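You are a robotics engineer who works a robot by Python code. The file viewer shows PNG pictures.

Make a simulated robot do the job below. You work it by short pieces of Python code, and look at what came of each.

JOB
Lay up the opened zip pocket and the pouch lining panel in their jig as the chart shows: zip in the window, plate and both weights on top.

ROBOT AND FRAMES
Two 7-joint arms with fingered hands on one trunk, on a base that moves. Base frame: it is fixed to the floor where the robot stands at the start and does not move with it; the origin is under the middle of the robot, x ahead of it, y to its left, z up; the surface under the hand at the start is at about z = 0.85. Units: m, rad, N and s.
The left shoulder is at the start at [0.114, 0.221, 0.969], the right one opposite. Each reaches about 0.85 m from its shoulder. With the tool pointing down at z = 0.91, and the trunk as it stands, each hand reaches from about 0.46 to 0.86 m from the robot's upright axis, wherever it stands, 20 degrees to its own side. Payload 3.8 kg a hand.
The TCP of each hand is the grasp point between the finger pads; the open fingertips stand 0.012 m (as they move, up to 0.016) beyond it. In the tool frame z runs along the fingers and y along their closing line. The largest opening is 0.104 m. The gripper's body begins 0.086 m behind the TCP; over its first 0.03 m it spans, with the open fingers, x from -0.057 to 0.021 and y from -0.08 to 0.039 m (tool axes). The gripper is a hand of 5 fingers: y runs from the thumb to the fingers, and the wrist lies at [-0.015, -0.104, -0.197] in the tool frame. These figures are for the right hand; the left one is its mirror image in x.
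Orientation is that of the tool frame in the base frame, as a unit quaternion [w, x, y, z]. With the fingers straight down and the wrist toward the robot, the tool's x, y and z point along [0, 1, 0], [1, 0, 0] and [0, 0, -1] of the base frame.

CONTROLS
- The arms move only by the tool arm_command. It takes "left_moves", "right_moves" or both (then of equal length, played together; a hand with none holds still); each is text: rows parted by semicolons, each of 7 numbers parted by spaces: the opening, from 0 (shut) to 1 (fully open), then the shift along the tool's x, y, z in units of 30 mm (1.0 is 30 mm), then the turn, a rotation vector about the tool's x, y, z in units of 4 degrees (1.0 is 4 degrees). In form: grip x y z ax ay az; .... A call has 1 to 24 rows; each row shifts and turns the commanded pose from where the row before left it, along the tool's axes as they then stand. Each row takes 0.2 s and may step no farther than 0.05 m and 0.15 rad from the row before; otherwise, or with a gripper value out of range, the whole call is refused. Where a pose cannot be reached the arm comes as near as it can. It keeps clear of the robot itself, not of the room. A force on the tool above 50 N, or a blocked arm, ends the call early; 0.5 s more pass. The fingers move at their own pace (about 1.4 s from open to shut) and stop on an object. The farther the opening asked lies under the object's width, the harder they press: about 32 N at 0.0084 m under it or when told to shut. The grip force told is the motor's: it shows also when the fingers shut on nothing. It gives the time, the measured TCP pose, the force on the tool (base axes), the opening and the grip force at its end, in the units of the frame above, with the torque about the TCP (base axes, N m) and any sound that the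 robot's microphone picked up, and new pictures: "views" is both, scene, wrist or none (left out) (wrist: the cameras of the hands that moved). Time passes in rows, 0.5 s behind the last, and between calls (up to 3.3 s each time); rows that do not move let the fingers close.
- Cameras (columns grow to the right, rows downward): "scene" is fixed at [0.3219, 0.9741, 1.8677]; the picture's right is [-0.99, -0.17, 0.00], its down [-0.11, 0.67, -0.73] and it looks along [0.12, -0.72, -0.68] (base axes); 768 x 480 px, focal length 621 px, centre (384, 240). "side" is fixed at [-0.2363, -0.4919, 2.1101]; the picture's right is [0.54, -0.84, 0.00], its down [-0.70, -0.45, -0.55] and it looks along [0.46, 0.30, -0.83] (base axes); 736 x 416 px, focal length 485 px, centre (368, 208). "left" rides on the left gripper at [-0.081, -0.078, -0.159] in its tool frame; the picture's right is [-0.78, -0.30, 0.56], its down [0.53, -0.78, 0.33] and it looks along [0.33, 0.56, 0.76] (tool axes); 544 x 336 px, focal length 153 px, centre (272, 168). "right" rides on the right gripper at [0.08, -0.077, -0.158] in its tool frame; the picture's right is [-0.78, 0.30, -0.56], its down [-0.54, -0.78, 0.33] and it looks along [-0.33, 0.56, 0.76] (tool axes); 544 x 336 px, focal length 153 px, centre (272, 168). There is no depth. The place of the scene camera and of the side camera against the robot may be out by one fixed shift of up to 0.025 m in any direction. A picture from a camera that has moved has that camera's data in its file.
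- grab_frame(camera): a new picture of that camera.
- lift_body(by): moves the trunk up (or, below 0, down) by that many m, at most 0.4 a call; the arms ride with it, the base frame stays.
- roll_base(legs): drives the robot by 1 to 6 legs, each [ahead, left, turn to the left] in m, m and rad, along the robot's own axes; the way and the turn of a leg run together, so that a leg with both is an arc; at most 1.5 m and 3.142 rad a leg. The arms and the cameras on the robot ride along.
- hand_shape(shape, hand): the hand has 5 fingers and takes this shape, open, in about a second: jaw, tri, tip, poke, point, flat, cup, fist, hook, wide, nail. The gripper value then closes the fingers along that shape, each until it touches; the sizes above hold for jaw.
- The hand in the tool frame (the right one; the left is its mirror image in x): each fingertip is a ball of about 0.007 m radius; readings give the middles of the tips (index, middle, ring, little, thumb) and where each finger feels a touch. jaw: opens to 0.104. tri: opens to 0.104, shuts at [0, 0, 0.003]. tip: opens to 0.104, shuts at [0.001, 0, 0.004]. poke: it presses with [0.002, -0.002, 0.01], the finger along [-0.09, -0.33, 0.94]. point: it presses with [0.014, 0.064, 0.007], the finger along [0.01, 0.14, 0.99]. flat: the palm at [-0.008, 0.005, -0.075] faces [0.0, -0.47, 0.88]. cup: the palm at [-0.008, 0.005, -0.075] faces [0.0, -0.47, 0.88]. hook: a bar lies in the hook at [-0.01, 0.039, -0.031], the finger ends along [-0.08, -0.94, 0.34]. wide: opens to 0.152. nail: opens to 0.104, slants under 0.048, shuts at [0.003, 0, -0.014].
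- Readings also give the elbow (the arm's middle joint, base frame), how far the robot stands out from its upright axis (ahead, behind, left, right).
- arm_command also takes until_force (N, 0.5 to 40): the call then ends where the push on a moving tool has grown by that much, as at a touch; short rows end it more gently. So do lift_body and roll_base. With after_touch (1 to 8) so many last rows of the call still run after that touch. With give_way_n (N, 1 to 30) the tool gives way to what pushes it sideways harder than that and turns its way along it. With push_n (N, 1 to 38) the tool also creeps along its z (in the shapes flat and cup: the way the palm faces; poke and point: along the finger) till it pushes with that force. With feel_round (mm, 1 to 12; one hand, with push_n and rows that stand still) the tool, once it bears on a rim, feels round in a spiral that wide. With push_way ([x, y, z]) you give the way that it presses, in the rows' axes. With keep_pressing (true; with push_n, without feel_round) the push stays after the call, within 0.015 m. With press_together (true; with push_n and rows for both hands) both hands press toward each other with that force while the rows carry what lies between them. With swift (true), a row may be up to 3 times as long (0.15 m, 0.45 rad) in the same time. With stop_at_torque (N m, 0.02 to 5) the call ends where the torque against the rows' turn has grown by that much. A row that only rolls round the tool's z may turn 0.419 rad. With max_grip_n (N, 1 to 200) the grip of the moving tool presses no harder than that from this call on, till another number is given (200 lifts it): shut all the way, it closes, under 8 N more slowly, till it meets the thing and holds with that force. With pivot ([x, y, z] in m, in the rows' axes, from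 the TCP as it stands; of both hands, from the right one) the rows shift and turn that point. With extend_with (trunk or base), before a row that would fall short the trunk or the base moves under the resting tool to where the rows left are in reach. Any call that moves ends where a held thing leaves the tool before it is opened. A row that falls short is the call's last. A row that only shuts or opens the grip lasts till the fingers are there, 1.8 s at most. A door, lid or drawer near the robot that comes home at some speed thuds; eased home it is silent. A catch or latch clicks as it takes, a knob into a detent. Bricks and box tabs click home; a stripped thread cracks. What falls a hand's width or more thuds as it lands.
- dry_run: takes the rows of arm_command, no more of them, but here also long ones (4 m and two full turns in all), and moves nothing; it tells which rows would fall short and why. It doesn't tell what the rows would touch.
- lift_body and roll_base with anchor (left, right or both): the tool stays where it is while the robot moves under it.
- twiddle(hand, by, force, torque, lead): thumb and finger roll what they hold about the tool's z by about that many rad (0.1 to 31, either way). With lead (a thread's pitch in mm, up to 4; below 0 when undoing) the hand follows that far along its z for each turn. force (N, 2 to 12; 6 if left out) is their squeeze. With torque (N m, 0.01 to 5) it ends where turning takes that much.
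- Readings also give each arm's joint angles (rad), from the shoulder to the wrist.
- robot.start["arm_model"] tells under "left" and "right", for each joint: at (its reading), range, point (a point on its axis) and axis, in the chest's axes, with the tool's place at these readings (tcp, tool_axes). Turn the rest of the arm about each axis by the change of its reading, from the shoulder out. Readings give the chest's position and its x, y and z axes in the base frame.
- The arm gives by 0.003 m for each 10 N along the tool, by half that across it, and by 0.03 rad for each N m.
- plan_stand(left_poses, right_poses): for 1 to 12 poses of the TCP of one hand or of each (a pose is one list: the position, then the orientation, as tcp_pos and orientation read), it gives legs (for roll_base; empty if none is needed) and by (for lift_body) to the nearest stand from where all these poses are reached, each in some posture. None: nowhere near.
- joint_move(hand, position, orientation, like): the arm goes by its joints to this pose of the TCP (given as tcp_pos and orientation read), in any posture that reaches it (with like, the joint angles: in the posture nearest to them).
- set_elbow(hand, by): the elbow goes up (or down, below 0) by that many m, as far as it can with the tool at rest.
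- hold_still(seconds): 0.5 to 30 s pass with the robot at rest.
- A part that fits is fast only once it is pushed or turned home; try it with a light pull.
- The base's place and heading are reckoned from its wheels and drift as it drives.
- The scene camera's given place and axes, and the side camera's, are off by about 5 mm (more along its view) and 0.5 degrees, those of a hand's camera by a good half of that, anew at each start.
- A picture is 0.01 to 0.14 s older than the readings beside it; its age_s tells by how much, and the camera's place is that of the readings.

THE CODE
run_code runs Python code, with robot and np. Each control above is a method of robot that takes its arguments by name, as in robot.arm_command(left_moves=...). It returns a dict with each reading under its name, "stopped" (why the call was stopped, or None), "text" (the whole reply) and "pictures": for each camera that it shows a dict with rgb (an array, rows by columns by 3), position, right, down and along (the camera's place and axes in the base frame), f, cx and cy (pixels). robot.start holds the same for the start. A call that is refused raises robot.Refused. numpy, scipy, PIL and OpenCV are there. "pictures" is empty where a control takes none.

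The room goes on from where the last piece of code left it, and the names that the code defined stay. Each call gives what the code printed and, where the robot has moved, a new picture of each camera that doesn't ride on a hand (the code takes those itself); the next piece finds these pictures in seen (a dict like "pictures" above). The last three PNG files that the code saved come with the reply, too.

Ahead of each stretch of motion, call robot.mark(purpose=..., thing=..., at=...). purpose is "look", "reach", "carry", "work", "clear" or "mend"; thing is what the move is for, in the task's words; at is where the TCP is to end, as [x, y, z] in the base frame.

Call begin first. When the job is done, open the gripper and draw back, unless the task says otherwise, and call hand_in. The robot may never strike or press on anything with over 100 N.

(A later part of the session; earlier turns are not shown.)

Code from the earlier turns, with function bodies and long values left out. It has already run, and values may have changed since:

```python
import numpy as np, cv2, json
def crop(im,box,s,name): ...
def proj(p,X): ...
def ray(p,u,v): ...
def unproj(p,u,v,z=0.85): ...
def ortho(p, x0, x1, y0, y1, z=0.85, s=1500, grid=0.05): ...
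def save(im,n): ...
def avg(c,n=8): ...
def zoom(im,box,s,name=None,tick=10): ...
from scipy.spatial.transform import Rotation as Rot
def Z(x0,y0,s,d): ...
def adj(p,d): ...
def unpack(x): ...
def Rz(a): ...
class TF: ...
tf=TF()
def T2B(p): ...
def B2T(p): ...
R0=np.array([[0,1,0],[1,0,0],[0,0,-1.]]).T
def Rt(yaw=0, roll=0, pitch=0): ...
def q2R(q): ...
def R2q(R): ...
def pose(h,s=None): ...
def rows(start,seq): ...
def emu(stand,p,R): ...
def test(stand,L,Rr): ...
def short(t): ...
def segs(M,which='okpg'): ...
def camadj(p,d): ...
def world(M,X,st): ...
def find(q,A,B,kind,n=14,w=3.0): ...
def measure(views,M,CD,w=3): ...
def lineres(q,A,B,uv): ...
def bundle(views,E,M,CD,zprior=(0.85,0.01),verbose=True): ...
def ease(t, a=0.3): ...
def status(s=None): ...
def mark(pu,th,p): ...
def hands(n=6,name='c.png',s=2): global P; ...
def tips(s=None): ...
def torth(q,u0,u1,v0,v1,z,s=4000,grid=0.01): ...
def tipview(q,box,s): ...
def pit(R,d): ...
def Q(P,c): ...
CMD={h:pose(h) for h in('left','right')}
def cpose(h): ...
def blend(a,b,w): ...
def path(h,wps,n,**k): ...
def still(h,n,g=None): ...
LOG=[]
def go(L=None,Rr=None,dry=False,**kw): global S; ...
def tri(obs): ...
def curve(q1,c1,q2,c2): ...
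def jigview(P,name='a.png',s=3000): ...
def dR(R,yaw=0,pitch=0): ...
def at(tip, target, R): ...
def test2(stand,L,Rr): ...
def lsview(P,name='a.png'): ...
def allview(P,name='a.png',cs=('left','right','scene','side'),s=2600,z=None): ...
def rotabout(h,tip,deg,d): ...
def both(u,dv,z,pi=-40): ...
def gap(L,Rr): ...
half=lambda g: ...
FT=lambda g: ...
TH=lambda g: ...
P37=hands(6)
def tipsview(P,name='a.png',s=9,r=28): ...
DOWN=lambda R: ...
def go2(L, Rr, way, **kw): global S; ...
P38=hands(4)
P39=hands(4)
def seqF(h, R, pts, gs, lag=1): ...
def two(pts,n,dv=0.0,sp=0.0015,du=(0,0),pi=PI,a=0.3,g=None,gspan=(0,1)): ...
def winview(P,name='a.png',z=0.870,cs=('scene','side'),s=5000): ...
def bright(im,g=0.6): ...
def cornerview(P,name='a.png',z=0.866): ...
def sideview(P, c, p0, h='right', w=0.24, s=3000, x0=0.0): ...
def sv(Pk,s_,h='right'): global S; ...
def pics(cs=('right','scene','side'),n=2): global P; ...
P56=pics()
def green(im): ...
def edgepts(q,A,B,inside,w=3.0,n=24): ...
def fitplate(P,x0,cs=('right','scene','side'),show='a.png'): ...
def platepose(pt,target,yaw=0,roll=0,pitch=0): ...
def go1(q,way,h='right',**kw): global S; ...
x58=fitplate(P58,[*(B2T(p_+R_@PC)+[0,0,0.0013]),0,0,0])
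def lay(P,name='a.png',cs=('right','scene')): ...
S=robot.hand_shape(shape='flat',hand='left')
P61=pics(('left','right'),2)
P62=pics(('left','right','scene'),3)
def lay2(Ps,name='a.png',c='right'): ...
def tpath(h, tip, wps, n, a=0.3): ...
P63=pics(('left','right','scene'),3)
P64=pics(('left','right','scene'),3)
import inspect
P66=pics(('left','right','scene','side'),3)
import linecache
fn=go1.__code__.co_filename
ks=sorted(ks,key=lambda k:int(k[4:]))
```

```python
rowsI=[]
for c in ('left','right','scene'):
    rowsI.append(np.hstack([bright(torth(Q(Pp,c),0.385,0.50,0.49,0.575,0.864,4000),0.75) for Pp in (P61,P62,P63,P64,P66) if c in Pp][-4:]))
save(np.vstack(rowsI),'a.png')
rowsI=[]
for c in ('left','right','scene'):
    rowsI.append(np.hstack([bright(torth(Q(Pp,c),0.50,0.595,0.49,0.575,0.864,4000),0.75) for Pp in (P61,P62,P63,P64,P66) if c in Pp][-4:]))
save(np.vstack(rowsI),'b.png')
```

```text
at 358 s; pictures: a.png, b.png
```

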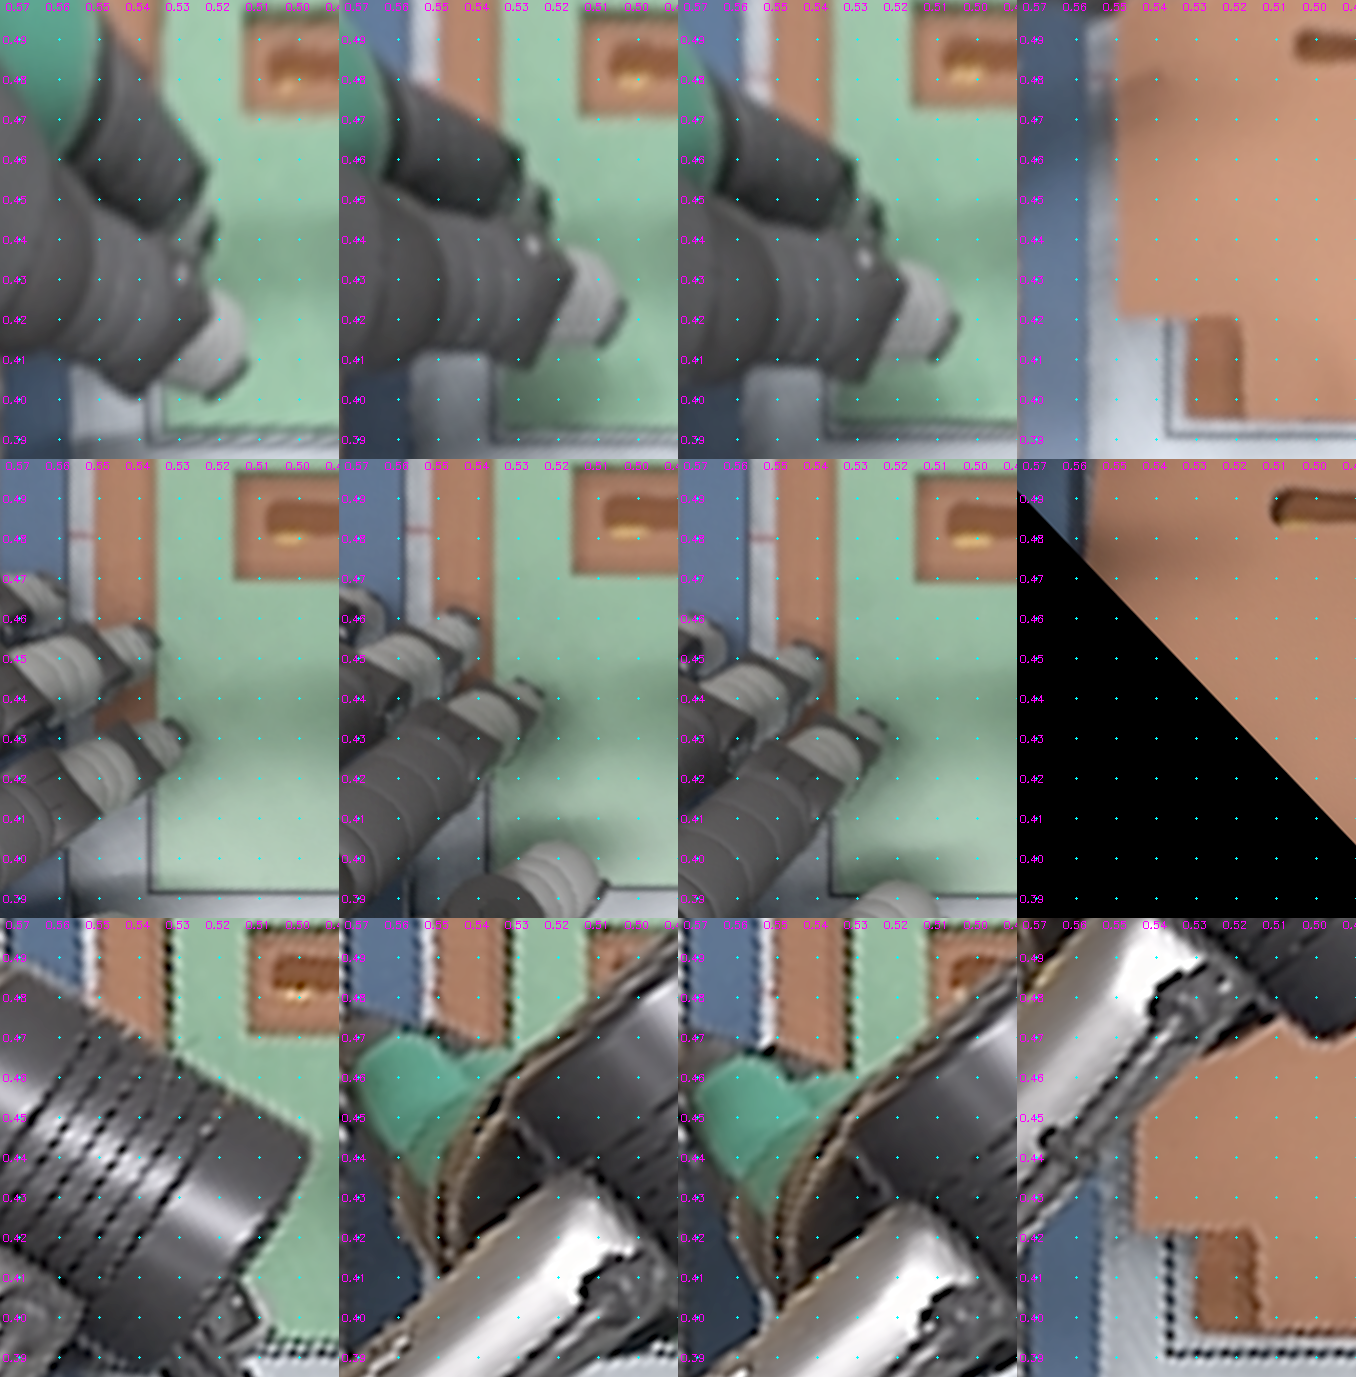

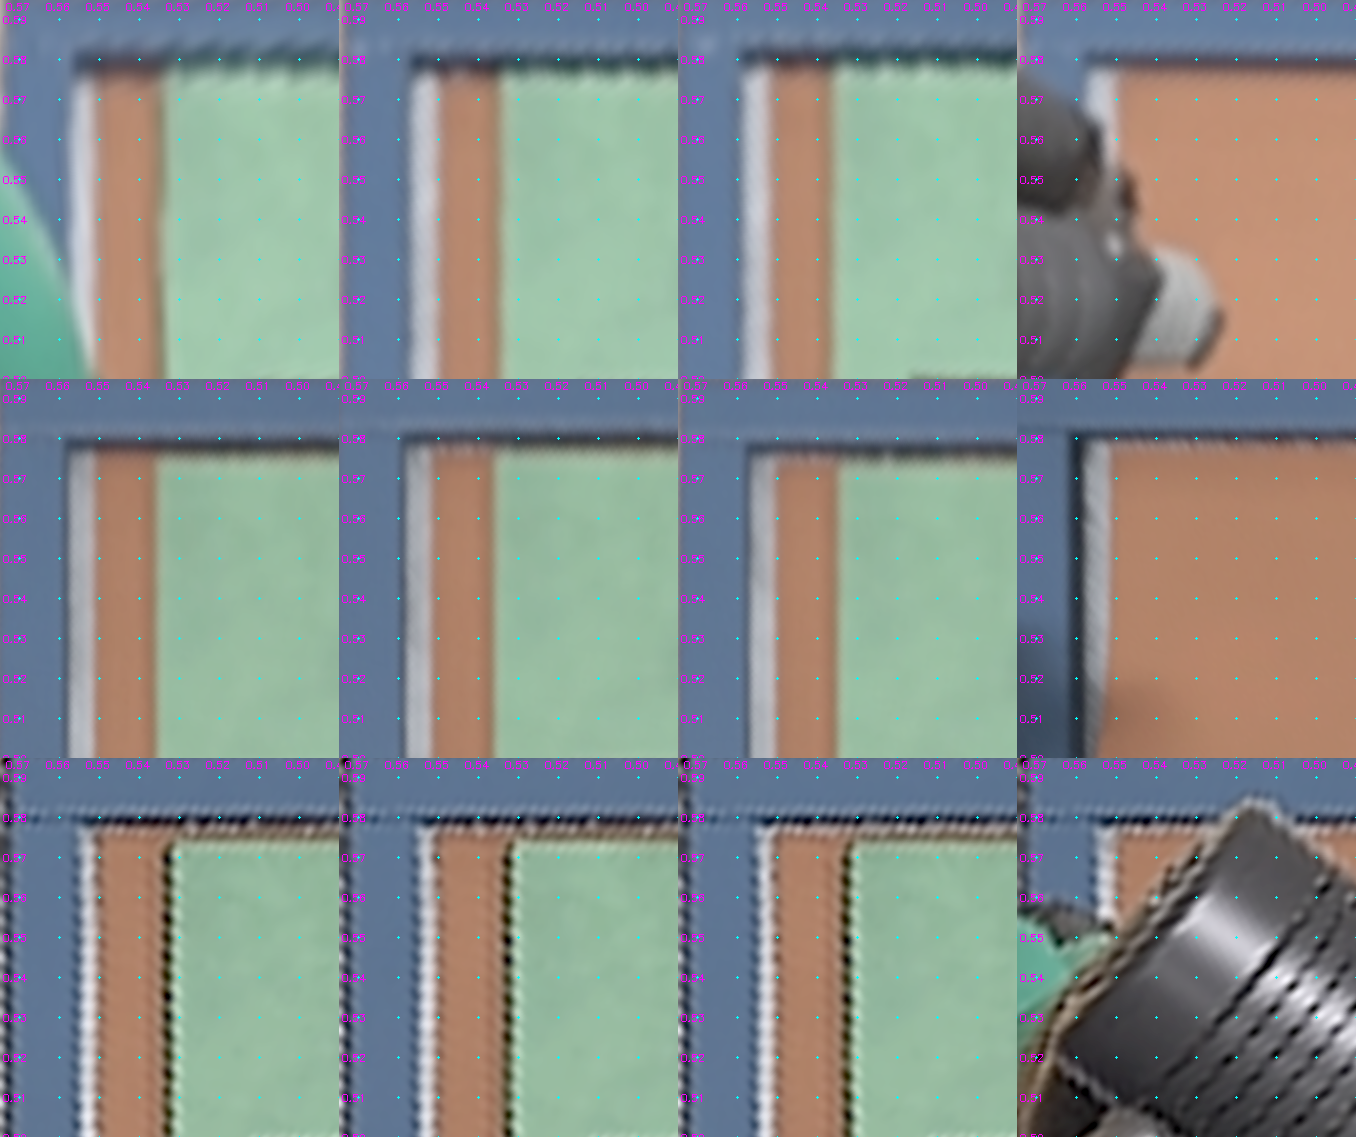

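```python
ks=[k for k in linecache.cache if k.startswith('code')]
ks=sorted(ks,key=lambda k:int(k[4:]))
I=[np.hstack([bright(torth(Q(Pp,c),0.31,0.62,0.0,0.29,0.851,1700),0.8) for Pp in (P37,P38,P39)]) for c in ('scene','side')]
save(np.vstack(I),'a.png')
```

```text
at 358 s; pictures: a.png
```

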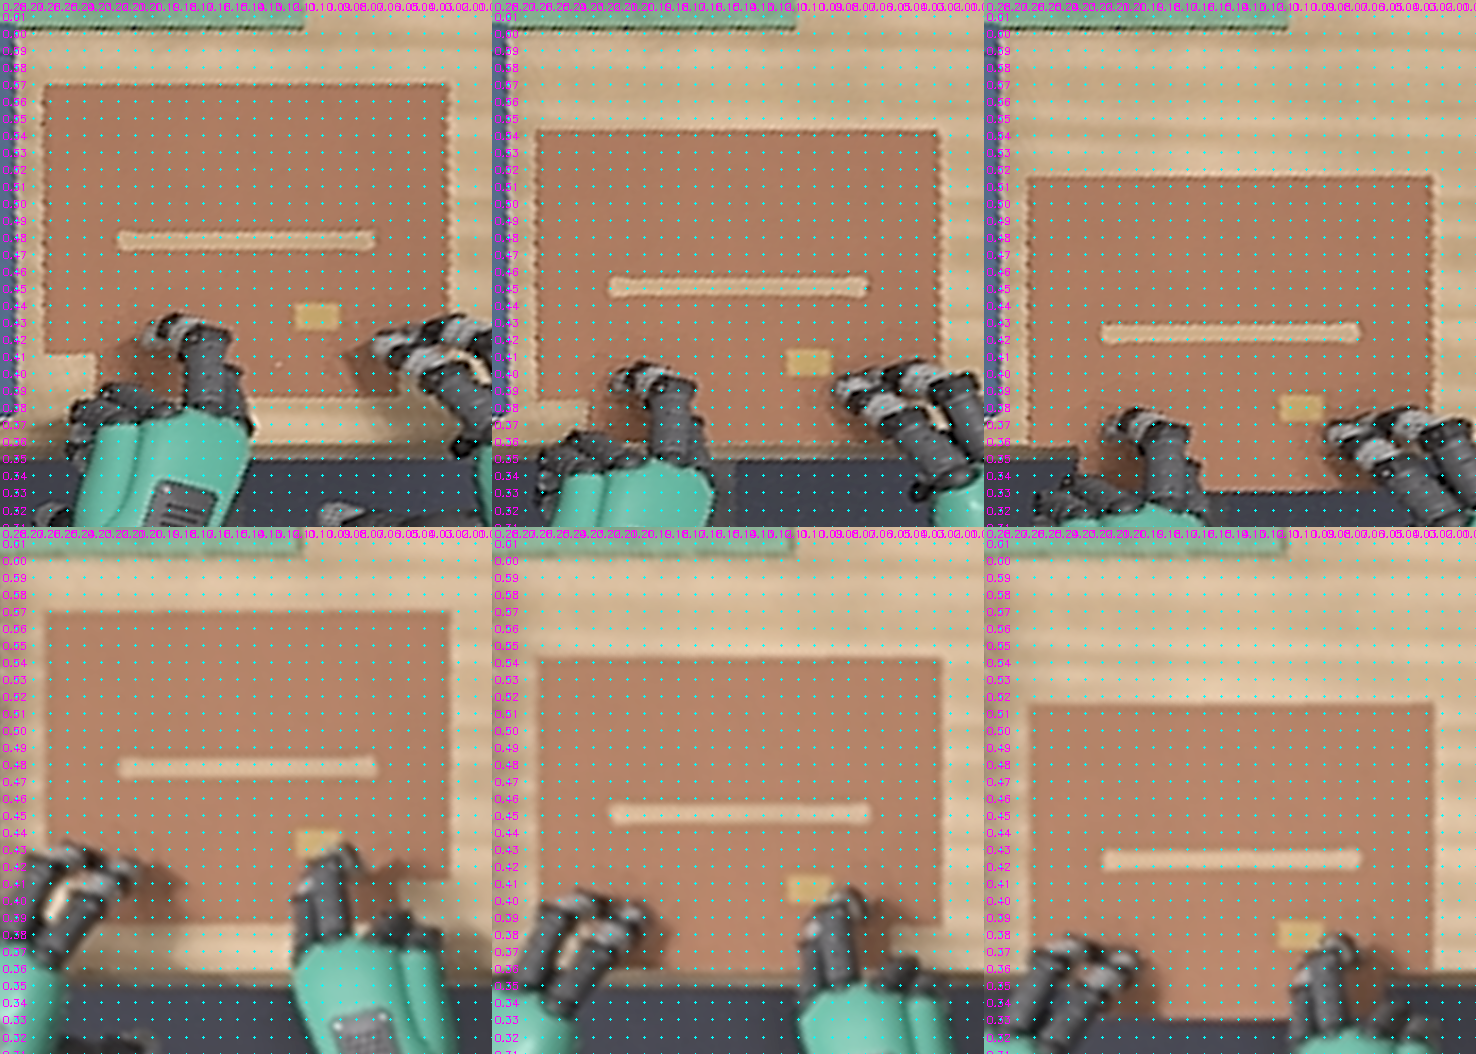

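```python
for i in range(51,60):
    s=LOG[i]; p,R=pose('right',s)
    print('---',i,s['clock'],B2T(p),np.round(Rot.from_matrix(Rz(-tf.th)@R@R0.T).as_euler('ZXY',degrees=True),1),'F',(Rz(-tf.th)@np.array(s['right_force'])).round(1),'T',(Rz(-tf.th)@np.array(s['right_ft_torque'])).round(2),s['right_gripper_width'],s['right_grasp_force'])
    print('  tips',s['right_fingertips']); print('  z',[round(float(B2T(p+R@np.array(f))[2]),4) for f in s['right_fingertips']],'u',[round(float(B2T(p+R@np.array(f))[0]),4) for f in s['right_fingertips']])
    t=s.get('right_touch'); 
    if t: print('  touch',[B2T(p+R@np.array(f)).round(4).tolist() if f else None for f in t])
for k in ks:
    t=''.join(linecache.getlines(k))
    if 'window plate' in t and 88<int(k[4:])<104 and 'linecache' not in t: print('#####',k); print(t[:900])
```

```text
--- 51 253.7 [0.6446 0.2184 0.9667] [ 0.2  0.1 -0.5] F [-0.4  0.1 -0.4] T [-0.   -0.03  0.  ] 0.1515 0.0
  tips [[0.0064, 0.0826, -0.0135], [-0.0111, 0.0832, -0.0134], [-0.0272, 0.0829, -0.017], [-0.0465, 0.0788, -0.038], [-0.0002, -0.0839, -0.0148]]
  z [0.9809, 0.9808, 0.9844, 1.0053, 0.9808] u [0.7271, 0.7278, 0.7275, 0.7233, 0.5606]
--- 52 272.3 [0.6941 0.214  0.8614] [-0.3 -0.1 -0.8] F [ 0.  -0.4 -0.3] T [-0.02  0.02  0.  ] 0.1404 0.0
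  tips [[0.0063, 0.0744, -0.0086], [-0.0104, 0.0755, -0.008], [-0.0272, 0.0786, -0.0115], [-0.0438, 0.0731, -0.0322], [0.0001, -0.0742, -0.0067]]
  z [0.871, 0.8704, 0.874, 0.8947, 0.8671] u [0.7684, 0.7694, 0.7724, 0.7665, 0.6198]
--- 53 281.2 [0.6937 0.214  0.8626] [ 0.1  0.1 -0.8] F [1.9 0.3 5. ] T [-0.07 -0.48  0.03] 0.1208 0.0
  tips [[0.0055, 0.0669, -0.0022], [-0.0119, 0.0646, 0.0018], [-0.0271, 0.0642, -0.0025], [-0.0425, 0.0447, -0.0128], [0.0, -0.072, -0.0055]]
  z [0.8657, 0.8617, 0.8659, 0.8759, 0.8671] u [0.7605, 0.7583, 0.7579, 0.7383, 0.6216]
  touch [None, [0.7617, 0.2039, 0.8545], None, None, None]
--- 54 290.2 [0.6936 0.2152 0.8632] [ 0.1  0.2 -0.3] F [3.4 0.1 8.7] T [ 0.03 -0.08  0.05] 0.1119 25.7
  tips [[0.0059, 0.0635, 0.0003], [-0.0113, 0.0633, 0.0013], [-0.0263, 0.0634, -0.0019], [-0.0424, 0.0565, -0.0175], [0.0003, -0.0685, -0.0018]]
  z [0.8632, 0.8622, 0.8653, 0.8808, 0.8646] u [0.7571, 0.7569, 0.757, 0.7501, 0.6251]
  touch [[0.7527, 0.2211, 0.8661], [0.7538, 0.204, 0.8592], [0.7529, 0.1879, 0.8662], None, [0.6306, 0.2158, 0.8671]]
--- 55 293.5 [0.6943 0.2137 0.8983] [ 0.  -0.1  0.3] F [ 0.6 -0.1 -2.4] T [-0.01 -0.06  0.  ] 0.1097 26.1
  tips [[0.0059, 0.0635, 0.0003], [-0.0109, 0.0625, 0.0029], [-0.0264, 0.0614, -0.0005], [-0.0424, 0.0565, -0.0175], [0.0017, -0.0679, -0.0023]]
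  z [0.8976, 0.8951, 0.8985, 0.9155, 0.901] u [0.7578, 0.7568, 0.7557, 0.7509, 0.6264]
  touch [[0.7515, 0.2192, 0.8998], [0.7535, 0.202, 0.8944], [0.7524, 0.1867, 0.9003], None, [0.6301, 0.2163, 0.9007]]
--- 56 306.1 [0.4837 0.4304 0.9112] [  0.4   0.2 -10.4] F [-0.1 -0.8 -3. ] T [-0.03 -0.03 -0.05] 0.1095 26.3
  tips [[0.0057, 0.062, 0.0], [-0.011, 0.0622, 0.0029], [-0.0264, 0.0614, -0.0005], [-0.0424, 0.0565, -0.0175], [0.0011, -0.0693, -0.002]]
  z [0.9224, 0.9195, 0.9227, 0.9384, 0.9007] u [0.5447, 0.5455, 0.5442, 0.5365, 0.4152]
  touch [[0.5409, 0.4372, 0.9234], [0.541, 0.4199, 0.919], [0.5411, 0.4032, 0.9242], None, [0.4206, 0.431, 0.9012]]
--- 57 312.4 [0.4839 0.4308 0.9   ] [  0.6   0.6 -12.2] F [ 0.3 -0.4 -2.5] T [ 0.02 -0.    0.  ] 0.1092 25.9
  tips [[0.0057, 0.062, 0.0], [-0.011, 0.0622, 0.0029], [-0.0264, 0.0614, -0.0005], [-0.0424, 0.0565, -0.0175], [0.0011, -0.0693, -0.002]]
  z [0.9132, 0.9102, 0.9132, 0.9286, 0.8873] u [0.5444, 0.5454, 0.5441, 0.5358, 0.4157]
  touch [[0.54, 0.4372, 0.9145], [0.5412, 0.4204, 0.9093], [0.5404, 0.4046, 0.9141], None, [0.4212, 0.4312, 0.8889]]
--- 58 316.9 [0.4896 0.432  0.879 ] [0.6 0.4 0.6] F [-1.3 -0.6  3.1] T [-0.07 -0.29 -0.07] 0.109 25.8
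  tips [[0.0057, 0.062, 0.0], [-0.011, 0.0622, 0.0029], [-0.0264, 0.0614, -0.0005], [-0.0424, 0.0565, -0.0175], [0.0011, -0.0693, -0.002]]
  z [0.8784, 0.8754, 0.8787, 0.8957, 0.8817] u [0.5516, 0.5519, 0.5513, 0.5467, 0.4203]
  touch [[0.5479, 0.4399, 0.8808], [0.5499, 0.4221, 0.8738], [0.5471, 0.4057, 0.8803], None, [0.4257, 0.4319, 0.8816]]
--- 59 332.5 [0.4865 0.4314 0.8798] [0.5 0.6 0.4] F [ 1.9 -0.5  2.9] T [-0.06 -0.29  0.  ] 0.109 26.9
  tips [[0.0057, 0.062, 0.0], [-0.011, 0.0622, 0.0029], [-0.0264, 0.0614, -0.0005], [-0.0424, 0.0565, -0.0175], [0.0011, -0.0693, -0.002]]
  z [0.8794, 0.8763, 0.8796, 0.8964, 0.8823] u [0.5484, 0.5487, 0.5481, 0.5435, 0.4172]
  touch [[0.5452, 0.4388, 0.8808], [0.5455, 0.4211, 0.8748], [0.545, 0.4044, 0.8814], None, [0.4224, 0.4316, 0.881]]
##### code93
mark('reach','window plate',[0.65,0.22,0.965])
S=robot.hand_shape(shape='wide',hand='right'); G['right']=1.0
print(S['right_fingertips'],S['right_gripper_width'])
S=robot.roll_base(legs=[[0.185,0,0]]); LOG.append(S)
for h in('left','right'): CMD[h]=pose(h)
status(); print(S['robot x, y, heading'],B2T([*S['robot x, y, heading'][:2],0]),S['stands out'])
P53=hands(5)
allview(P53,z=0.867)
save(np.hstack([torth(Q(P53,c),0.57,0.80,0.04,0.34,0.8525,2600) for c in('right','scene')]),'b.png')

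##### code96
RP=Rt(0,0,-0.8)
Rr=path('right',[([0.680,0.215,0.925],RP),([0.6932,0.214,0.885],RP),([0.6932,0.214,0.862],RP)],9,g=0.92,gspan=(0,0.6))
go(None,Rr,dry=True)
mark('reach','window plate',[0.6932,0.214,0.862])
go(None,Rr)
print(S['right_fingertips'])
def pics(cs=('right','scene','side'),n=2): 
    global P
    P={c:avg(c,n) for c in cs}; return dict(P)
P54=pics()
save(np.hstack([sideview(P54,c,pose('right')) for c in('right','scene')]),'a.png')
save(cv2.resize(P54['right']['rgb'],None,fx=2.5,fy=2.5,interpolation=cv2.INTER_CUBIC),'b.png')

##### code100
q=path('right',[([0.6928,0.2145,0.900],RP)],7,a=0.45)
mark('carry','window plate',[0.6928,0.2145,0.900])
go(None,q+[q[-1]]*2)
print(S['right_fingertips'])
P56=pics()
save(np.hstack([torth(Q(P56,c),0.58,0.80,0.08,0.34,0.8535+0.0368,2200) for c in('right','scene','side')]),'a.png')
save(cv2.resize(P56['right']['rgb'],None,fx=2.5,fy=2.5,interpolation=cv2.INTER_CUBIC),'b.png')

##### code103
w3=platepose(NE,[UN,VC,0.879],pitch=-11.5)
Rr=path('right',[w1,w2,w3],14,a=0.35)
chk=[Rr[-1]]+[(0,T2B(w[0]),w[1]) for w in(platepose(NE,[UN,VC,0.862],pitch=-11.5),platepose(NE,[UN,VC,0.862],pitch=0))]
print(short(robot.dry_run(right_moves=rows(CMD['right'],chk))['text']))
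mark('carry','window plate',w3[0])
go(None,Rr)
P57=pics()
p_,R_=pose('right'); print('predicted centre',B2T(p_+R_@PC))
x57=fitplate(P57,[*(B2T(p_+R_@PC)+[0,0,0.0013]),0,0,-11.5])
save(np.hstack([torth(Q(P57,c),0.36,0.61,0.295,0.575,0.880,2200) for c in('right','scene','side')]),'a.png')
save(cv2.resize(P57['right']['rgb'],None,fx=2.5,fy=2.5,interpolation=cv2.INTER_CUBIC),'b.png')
at 358 s; pictures: none, as the robot has not moved
```

```python
print('x58',x58)
RP=Rt(-1.2,-0.6,-2.0)
ZB=0.8668
tg=np.array([0.4843,0.3275,ZB+0.009])
q=path('right',[([0.488,0.312,0.913],Rt(-0.5,0,-1)),(tg+[0,0,0.026],RP)],9,g=0.92,gspan=(0,0.1))
q=[(0.92,p,R) for g,p,R in q]
go(None,q,dry=True)
mark('mend','window plate',tg)
go(None,q)
p_,R_=pose('right'); print([B2T(p_+R_@np.array(f)) for f in S['right_fingertips']])
```

```text
x58 [ 0.4887  0.4324  0.8674  0.2454 -0.0233 -0.2294]
right max step 0.007
every row is in reach
t 360.1 stopped: None
left tcp [0.4202 0.6094 0.9081] ypr [-28.1  -0.4  16.1] F [-0.3797 -0.1257  0.2   ] T [-0.0253 -0.0189 -0.01  ] w 0.0961 gf 0.1
   index [0.5022 0.5532 0.9045] thumb [0.4618 0.5429 0.9372] tool [-0.0109  0.096  -0.0239] [-0.0392  0.0573 -0.0466] q [1.405, 1.213, -0.466, 1.969, 1.571, -1.827, 0.154]
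right tcp [0.4859 0.3259 0.9032] ypr [-1.5 -0.5 -2.1] F [0.3797 0.1257 0.1   ] T [-0.0284  0.0222  0.    ] w 0.1391 gf 0.0
   index [0.5616 0.3298 0.915 ] thumb [0.4079 0.3283 0.9099] tool [ 0.0058  0.0759 -0.0091] [ 0.0004 -0.0777 -0.0095] q [2.436, 0.389, -1.702, 1.859, -1.798, 1.452, -1.627]
  > right joints allow a turn about the tool's z of: [1.92, -1.047]
[array([0.5616, 0.3298, 0.915 ]), array([0.5621, 0.3121, 0.9137]), array([0.5626, 0.2964, 0.9169]), array([0.5561, 0.2797, 0.9382]), array([0.4079, 0.3283, 0.9099])]
at 360 s; pictures: scene, side
```

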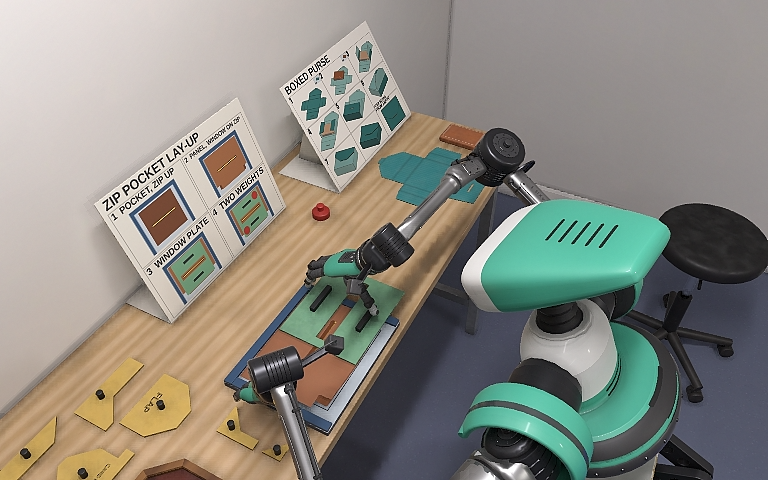

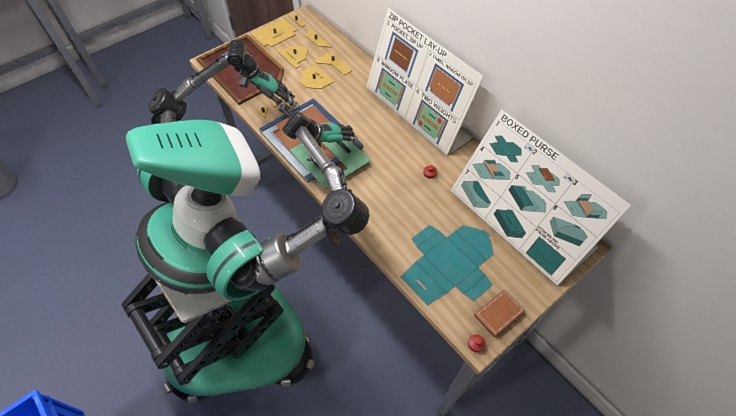

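```python
RP=Rt(-1.2,-1.3,-2.0)
ZB=0.8674
tg=np.array([0.4843,0.3280,ZB+0.0085])
q=path('right',[(tg,RP)],4)
q+= [(0.0,*q[-1][1:])]*4
mark('mend','window plate',tg)
go(None,q,max_grip_n=20)
def rep(h='right'):
    p_,R_=pose(h); print(' tips',[B2T(p_+R_@np.array(f)).round(4).tolist() for f in S[h+'_fingertips']])
    t=S.get(h+'_touch')
    if t: print(' touch',[B2T(p_+R_@np.array(f)).round(4).tolist() if f else None for f in t])
    if h+'_mean force' in S: print(' meanF',(Rz(-tf.th)@np.array(S[h+'_mean force'])).round(2))
rep()
```

```text
t 364.4 stopped: None
left tcp [0.4187 0.6099 0.9095] ypr [-28.1  -0.4  16. ] F [-0.1899 -0.0629  0.1   ] T [-0.0063 -0.0126  0.    ] w 0.0961 gf 0.0
   index [0.5007 0.5537 0.9061] thumb [0.4602 0.5435 0.9388] tool [-0.0109  0.096  -0.0239] [-0.0392  0.0573 -0.0466] q [1.401, 1.213, -0.468, 1.969, 1.569, -1.826, 0.154]
right tcp [0.4832 0.3282 0.8807] ypr [-0.9 -1.  -2. ] F [-1.0468 -1.6107  9.1   ] T [0.0065 0.1075 0.09  ] w 0.1107 gf 20.1
   index [0.5446 0.3336 0.8814] thumb [0.4137 0.3307 0.8813] tool [0.0063 0.0613 0.0013] [ 0.0014 -0.0695 -0.003 ] q [2.417, 0.379, -1.742, 1.876, -1.829, 1.424, -1.6]
  > left_mean force: [0.02, -0.14, 0.0]
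  > right_mean force: [-0.94, -0.47, 7.59]
  > right_touch: [[0.0062, 0.0574, -0.0024], [-0.0125, 0.06, 0.0038], [-0.0281, 0.0566, -0.0013], -, [0.0006, -0.0653, -0.0075]]
  > right joints allow a turn about the tool's z of: [2.094, -1.047]
 tips [[0.5446, 0.3336, 0.8814], [0.5452, 0.3154, 0.8795], [0.5446, 0.2999, 0.8846], [0.5351, 0.2852, 0.9003], [0.4137, 0.3307, 0.8813]]
 touch [[0.5406, 0.3336, 0.885], [0.5431, 0.3147, 0.8792], [0.5393, 0.2993, 0.8844], None, [0.4177, 0.33, 0.8859]]
 meanF [-0.74 -0.74  7.59]
at 364 s; pictures: scene, side
```

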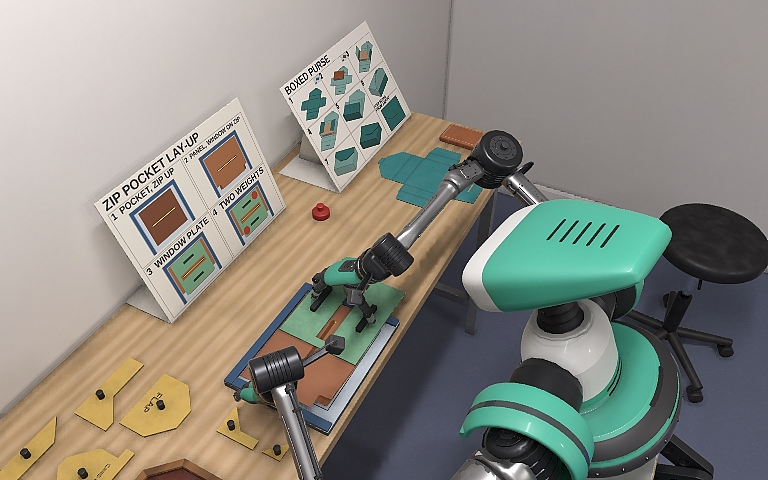

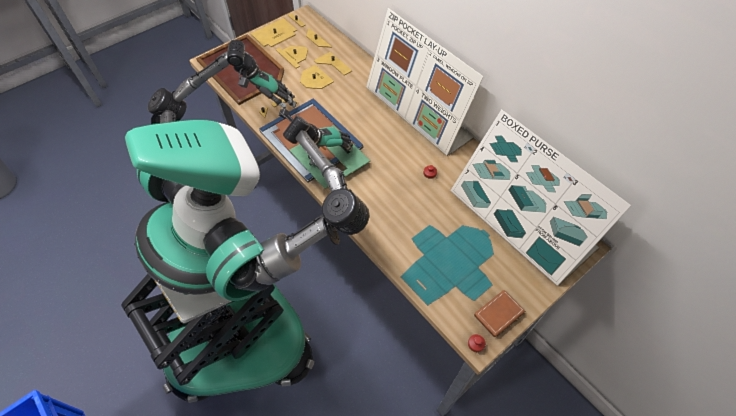

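```python
Rl=Rt(0,0.6,-2.0)
p0=B2T(CMD['right'][0]); print(p0)
q=path('right',[([0.4835,0.328,0.888],RP),([0.4835,0.315,0.899],Rt(-0.6,0,-2)),([0.4835,0.25,0.902],Rl),([0.4835,0.185,0.897],Rl),([0.4835,0.171,0.883],Rl),([0.4835,0.170,0.8655],Rl)],18,a=0.3)
print([B2T(p).round(3).tolist() for g,p,R in q])
mark('mend','window plate',[0.4835,0.170,0.865])
go(None,q)
rep()
```

```text
[0.4843 0.328  0.8759]
[[0.484, 0.328, 0.878], [0.484, 0.328, 0.882], [0.483, 0.328, 0.889], [0.483, 0.322, 0.896], [0.484, 0.311, 0.899], [0.484, 0.297, 0.901], [0.484, 0.281, 0.901], [0.484, 0.264, 0.902], [0.484, 0.248, 0.902], [0.484, 0.231, 0.902], [0.484, 0.215, 0.901], [0.484, 0.198, 0.899], [0.484, 0.185, 0.897], [0.484, 0.173, 0.888], [0.484, 0.171, 0.879], [0.484, 0.17, 0.872], [0.484, 0.17, 0.867], [0.484, 0.17, 0.866]]
t 366.1 stopped: stopped in row 7 (right hand): the held thing left the tool; the commanded pose is now the measured one
left tcp [0.4201 0.6112 0.9085] ypr [-28.1  -0.4  16.1] F [ 0.381   0.7582 -0.3   ] T [-0.0063 -0.0126  0.03  ] w 0.0961 gf 0.0
   index [0.5021 0.555  0.9049] thumb [0.4617 0.5448 0.9376] tool [-0.0109  0.096  -0.0239] [-0.0392  0.0573 -0.0466] q [1.403, 1.213, -0.466, 1.969, 1.569, -1.826, 0.154]
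right tcp [0.4827 0.3125 0.8986] ypr [-0.5 -0.2 -2.3] F [-0.1257  0.3797 -0.7   ] T [ 0.0411  0.0031 -0.01  ] w 0.0775 gf 0.0
   index [0.5263 0.3184 0.896 ] thumb [0.4305 0.3133 0.893 ] tool [0.0063 0.0434 0.0043] [ 0.0004 -0.0524  0.0035] q [2.436, 0.443, -1.712, 1.909, -1.808, 1.431, -1.639]
  > right joints allow a turn about the tool's z of: [2.269, -1.047]
  > stopped in row 7 (right hand): the held thing left the tool; the commanded pose is now the measured one
 tips [[0.5263, 0.3184, 0.896], [0.523, 0.3012, 0.8955], [0.5338, 0.2854, 0.9003], [0.527, 0.2705, 0.9132], [0.4305, 0.3133, 0.893]]
at 367 s; pictures: scene, side
```

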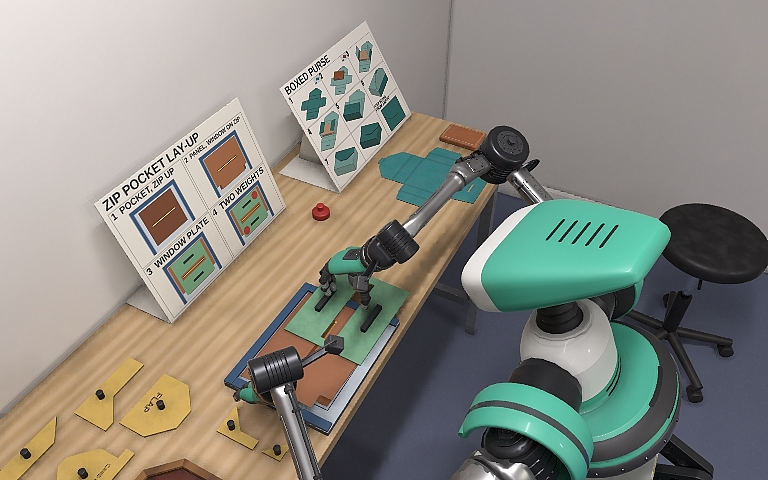

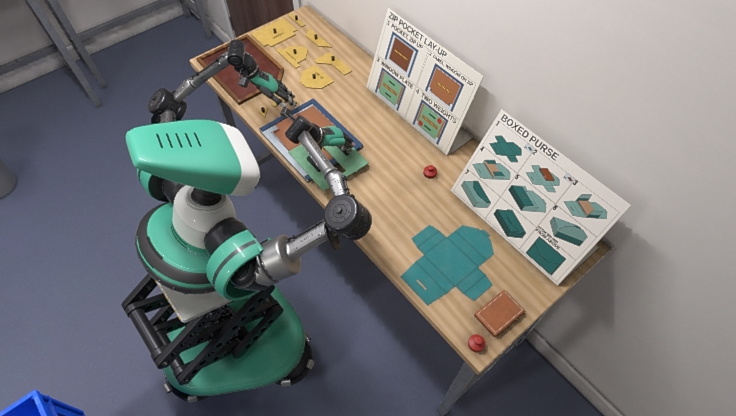

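```python
P67=pics(('left','right','scene','side'),3)
x67=fitplate(P67,[0.481,0.327,0.871,-1,-2,0],cs=('right','scene','side','left'))
I=[bright(torth(Q(P67,c),0.37,0.60,0.21,0.58,0.868,3000),0.8) for c in ('right','scene')]
save(np.vstack(I),'a.png')
save(zoom(P67['right']['rgb'],(130,110,350,300),6,tick=0),'b.png')
```

```text
plate top centre [0.4721 0.3227 0.8701] yaw,roll,pitch [-1.77 -2.15  0.39] [('right', 0, 10, 0.02), ('right', 1, 12, -0.5), ('right', 2, 23, -0.08), ('right', 3, 14, -0.04), ('scene', 0, 21, -0.13), ('scene', 1, 17, 0.46), ('scene', 2, 19, 0.5), ('scene', 3, 13, 0.59), ('side', 0, 21, 0.13), ('side', 1, 12, 0.2), ('side', 2, 8, -0.04), ('side', 3, 14, 0.8), ('left', 0, 11, 0.02), ('left', 1, 11, -0.05), ('left', 2, 24, -0.14)]
at 369 s; pictures: a.png, b.png
```

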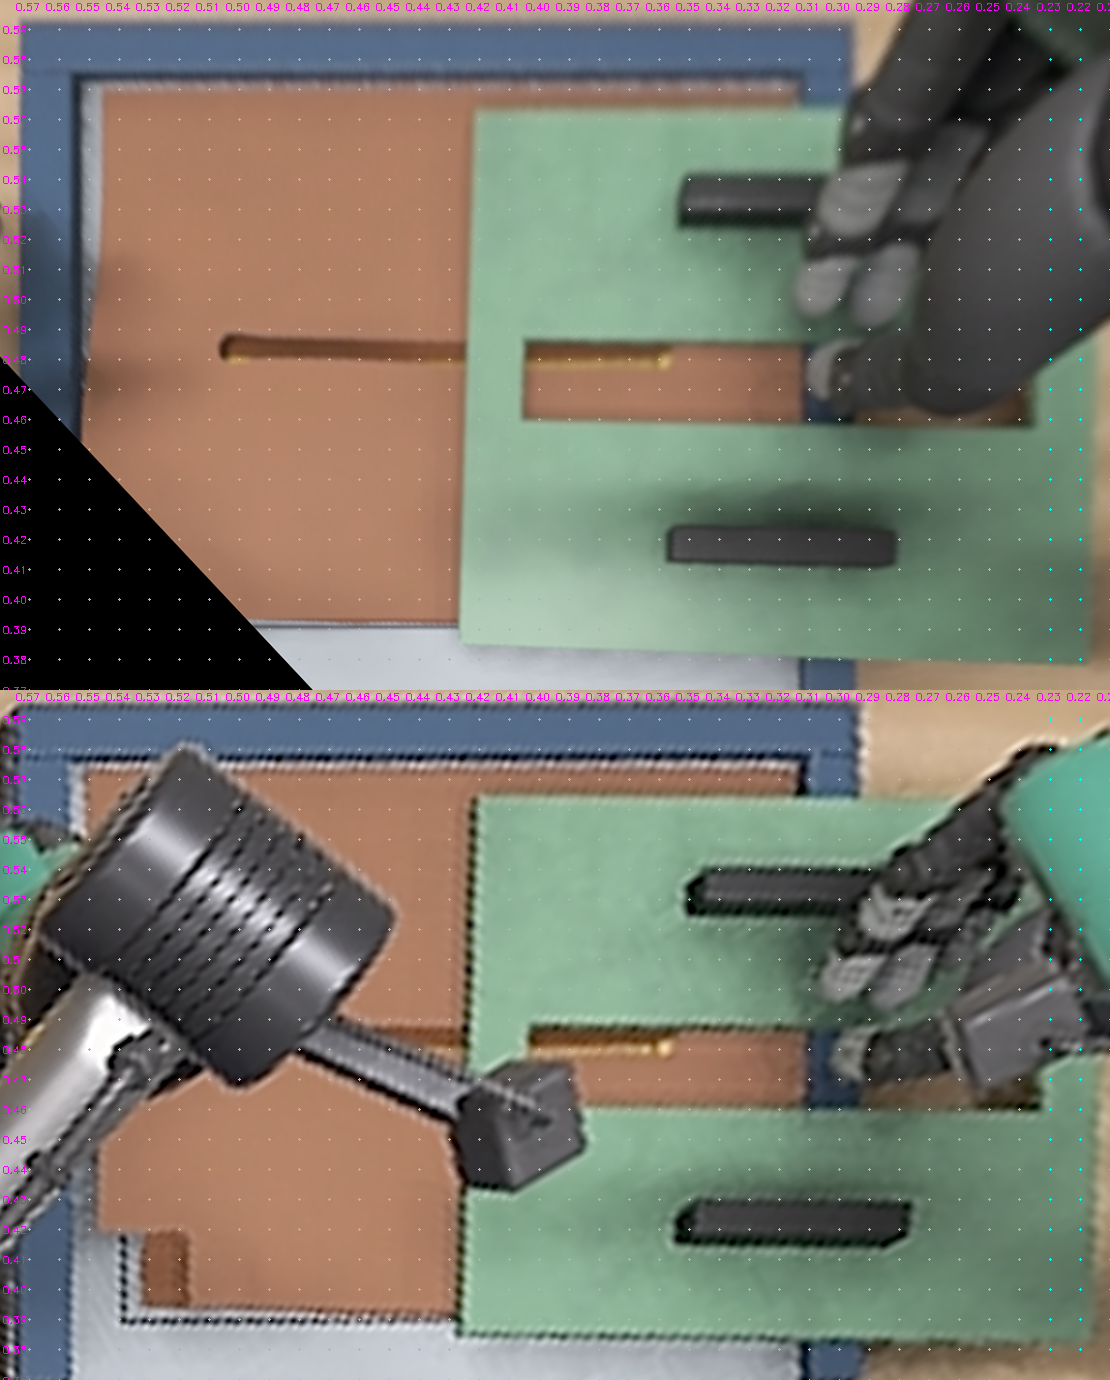

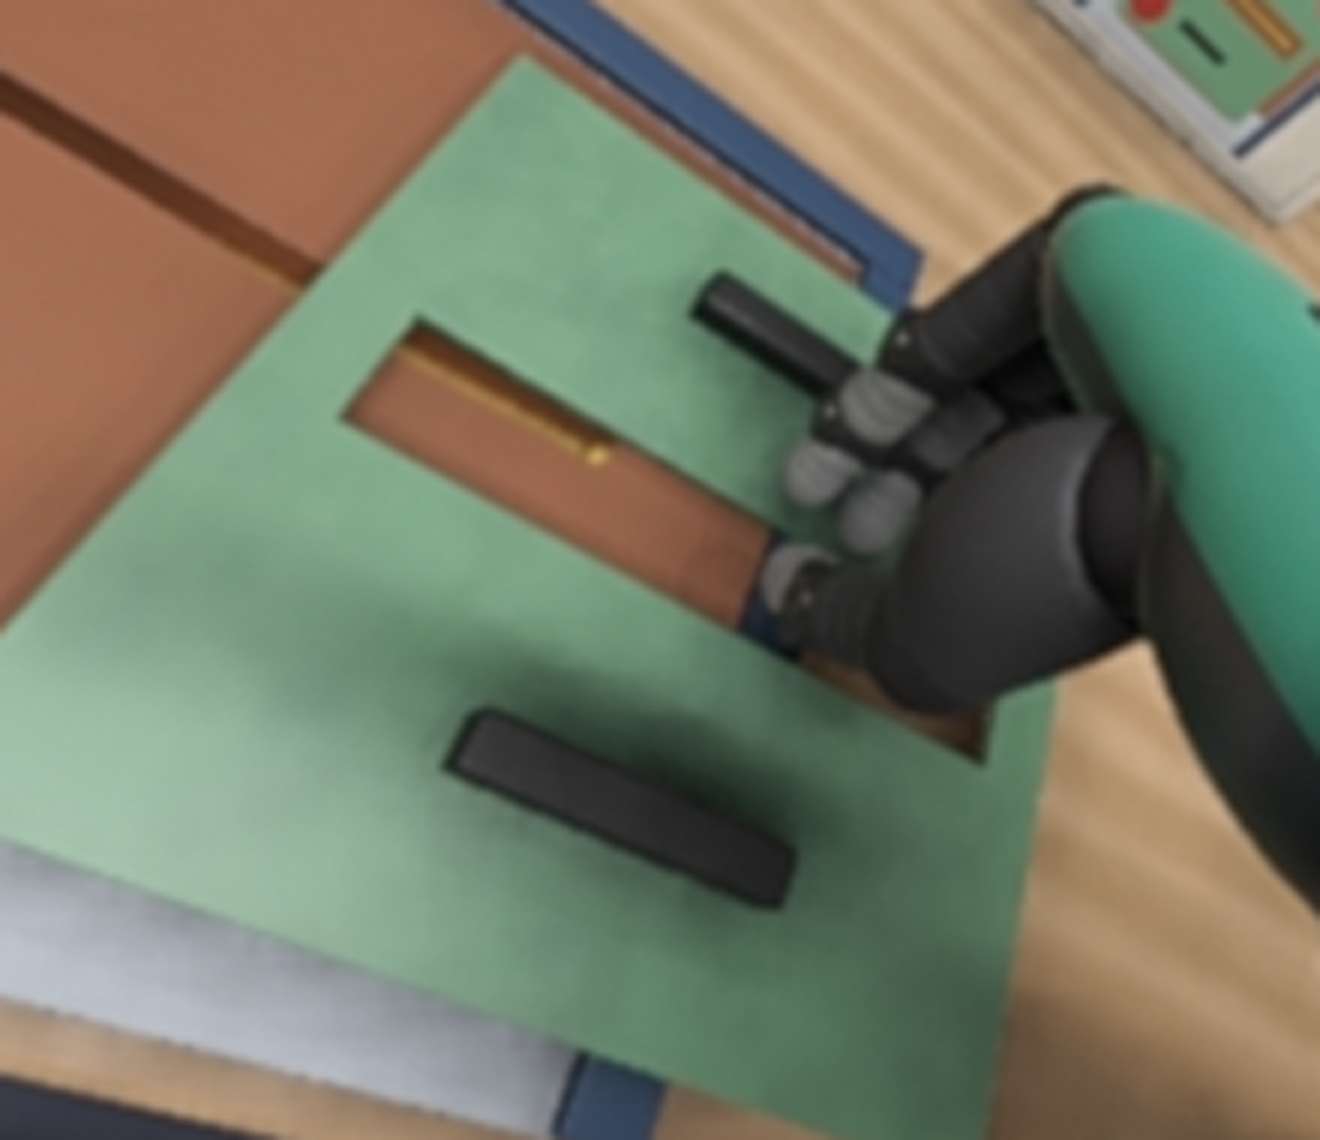

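```python
S_keep=S
S=LOG[55]; a=sideview(P56,'right',pose('right'),s=4000); b=sideview(P56,'scene',pose('right'),s=4000)
S=S_keep
save(np.vstack([a,b]),'a.png')
save(np.vstack([bright(torth(Q(Pp,c),0.465,0.50,0.335,0.525,0.865,7000),0.75) for c in ('right','scene','left') for Pp in (P66,P67)]),'b.png')
save(np.hstack([zoom(P56['scene']['rgb'],(230,180,330,280),7,tick=0),zoom(P56['side']['rgb'],(340,110,440,210),7,tick=0)]),'c.png')
```

```text
at 369 s; pictures: a.png, b.png, c.png
```

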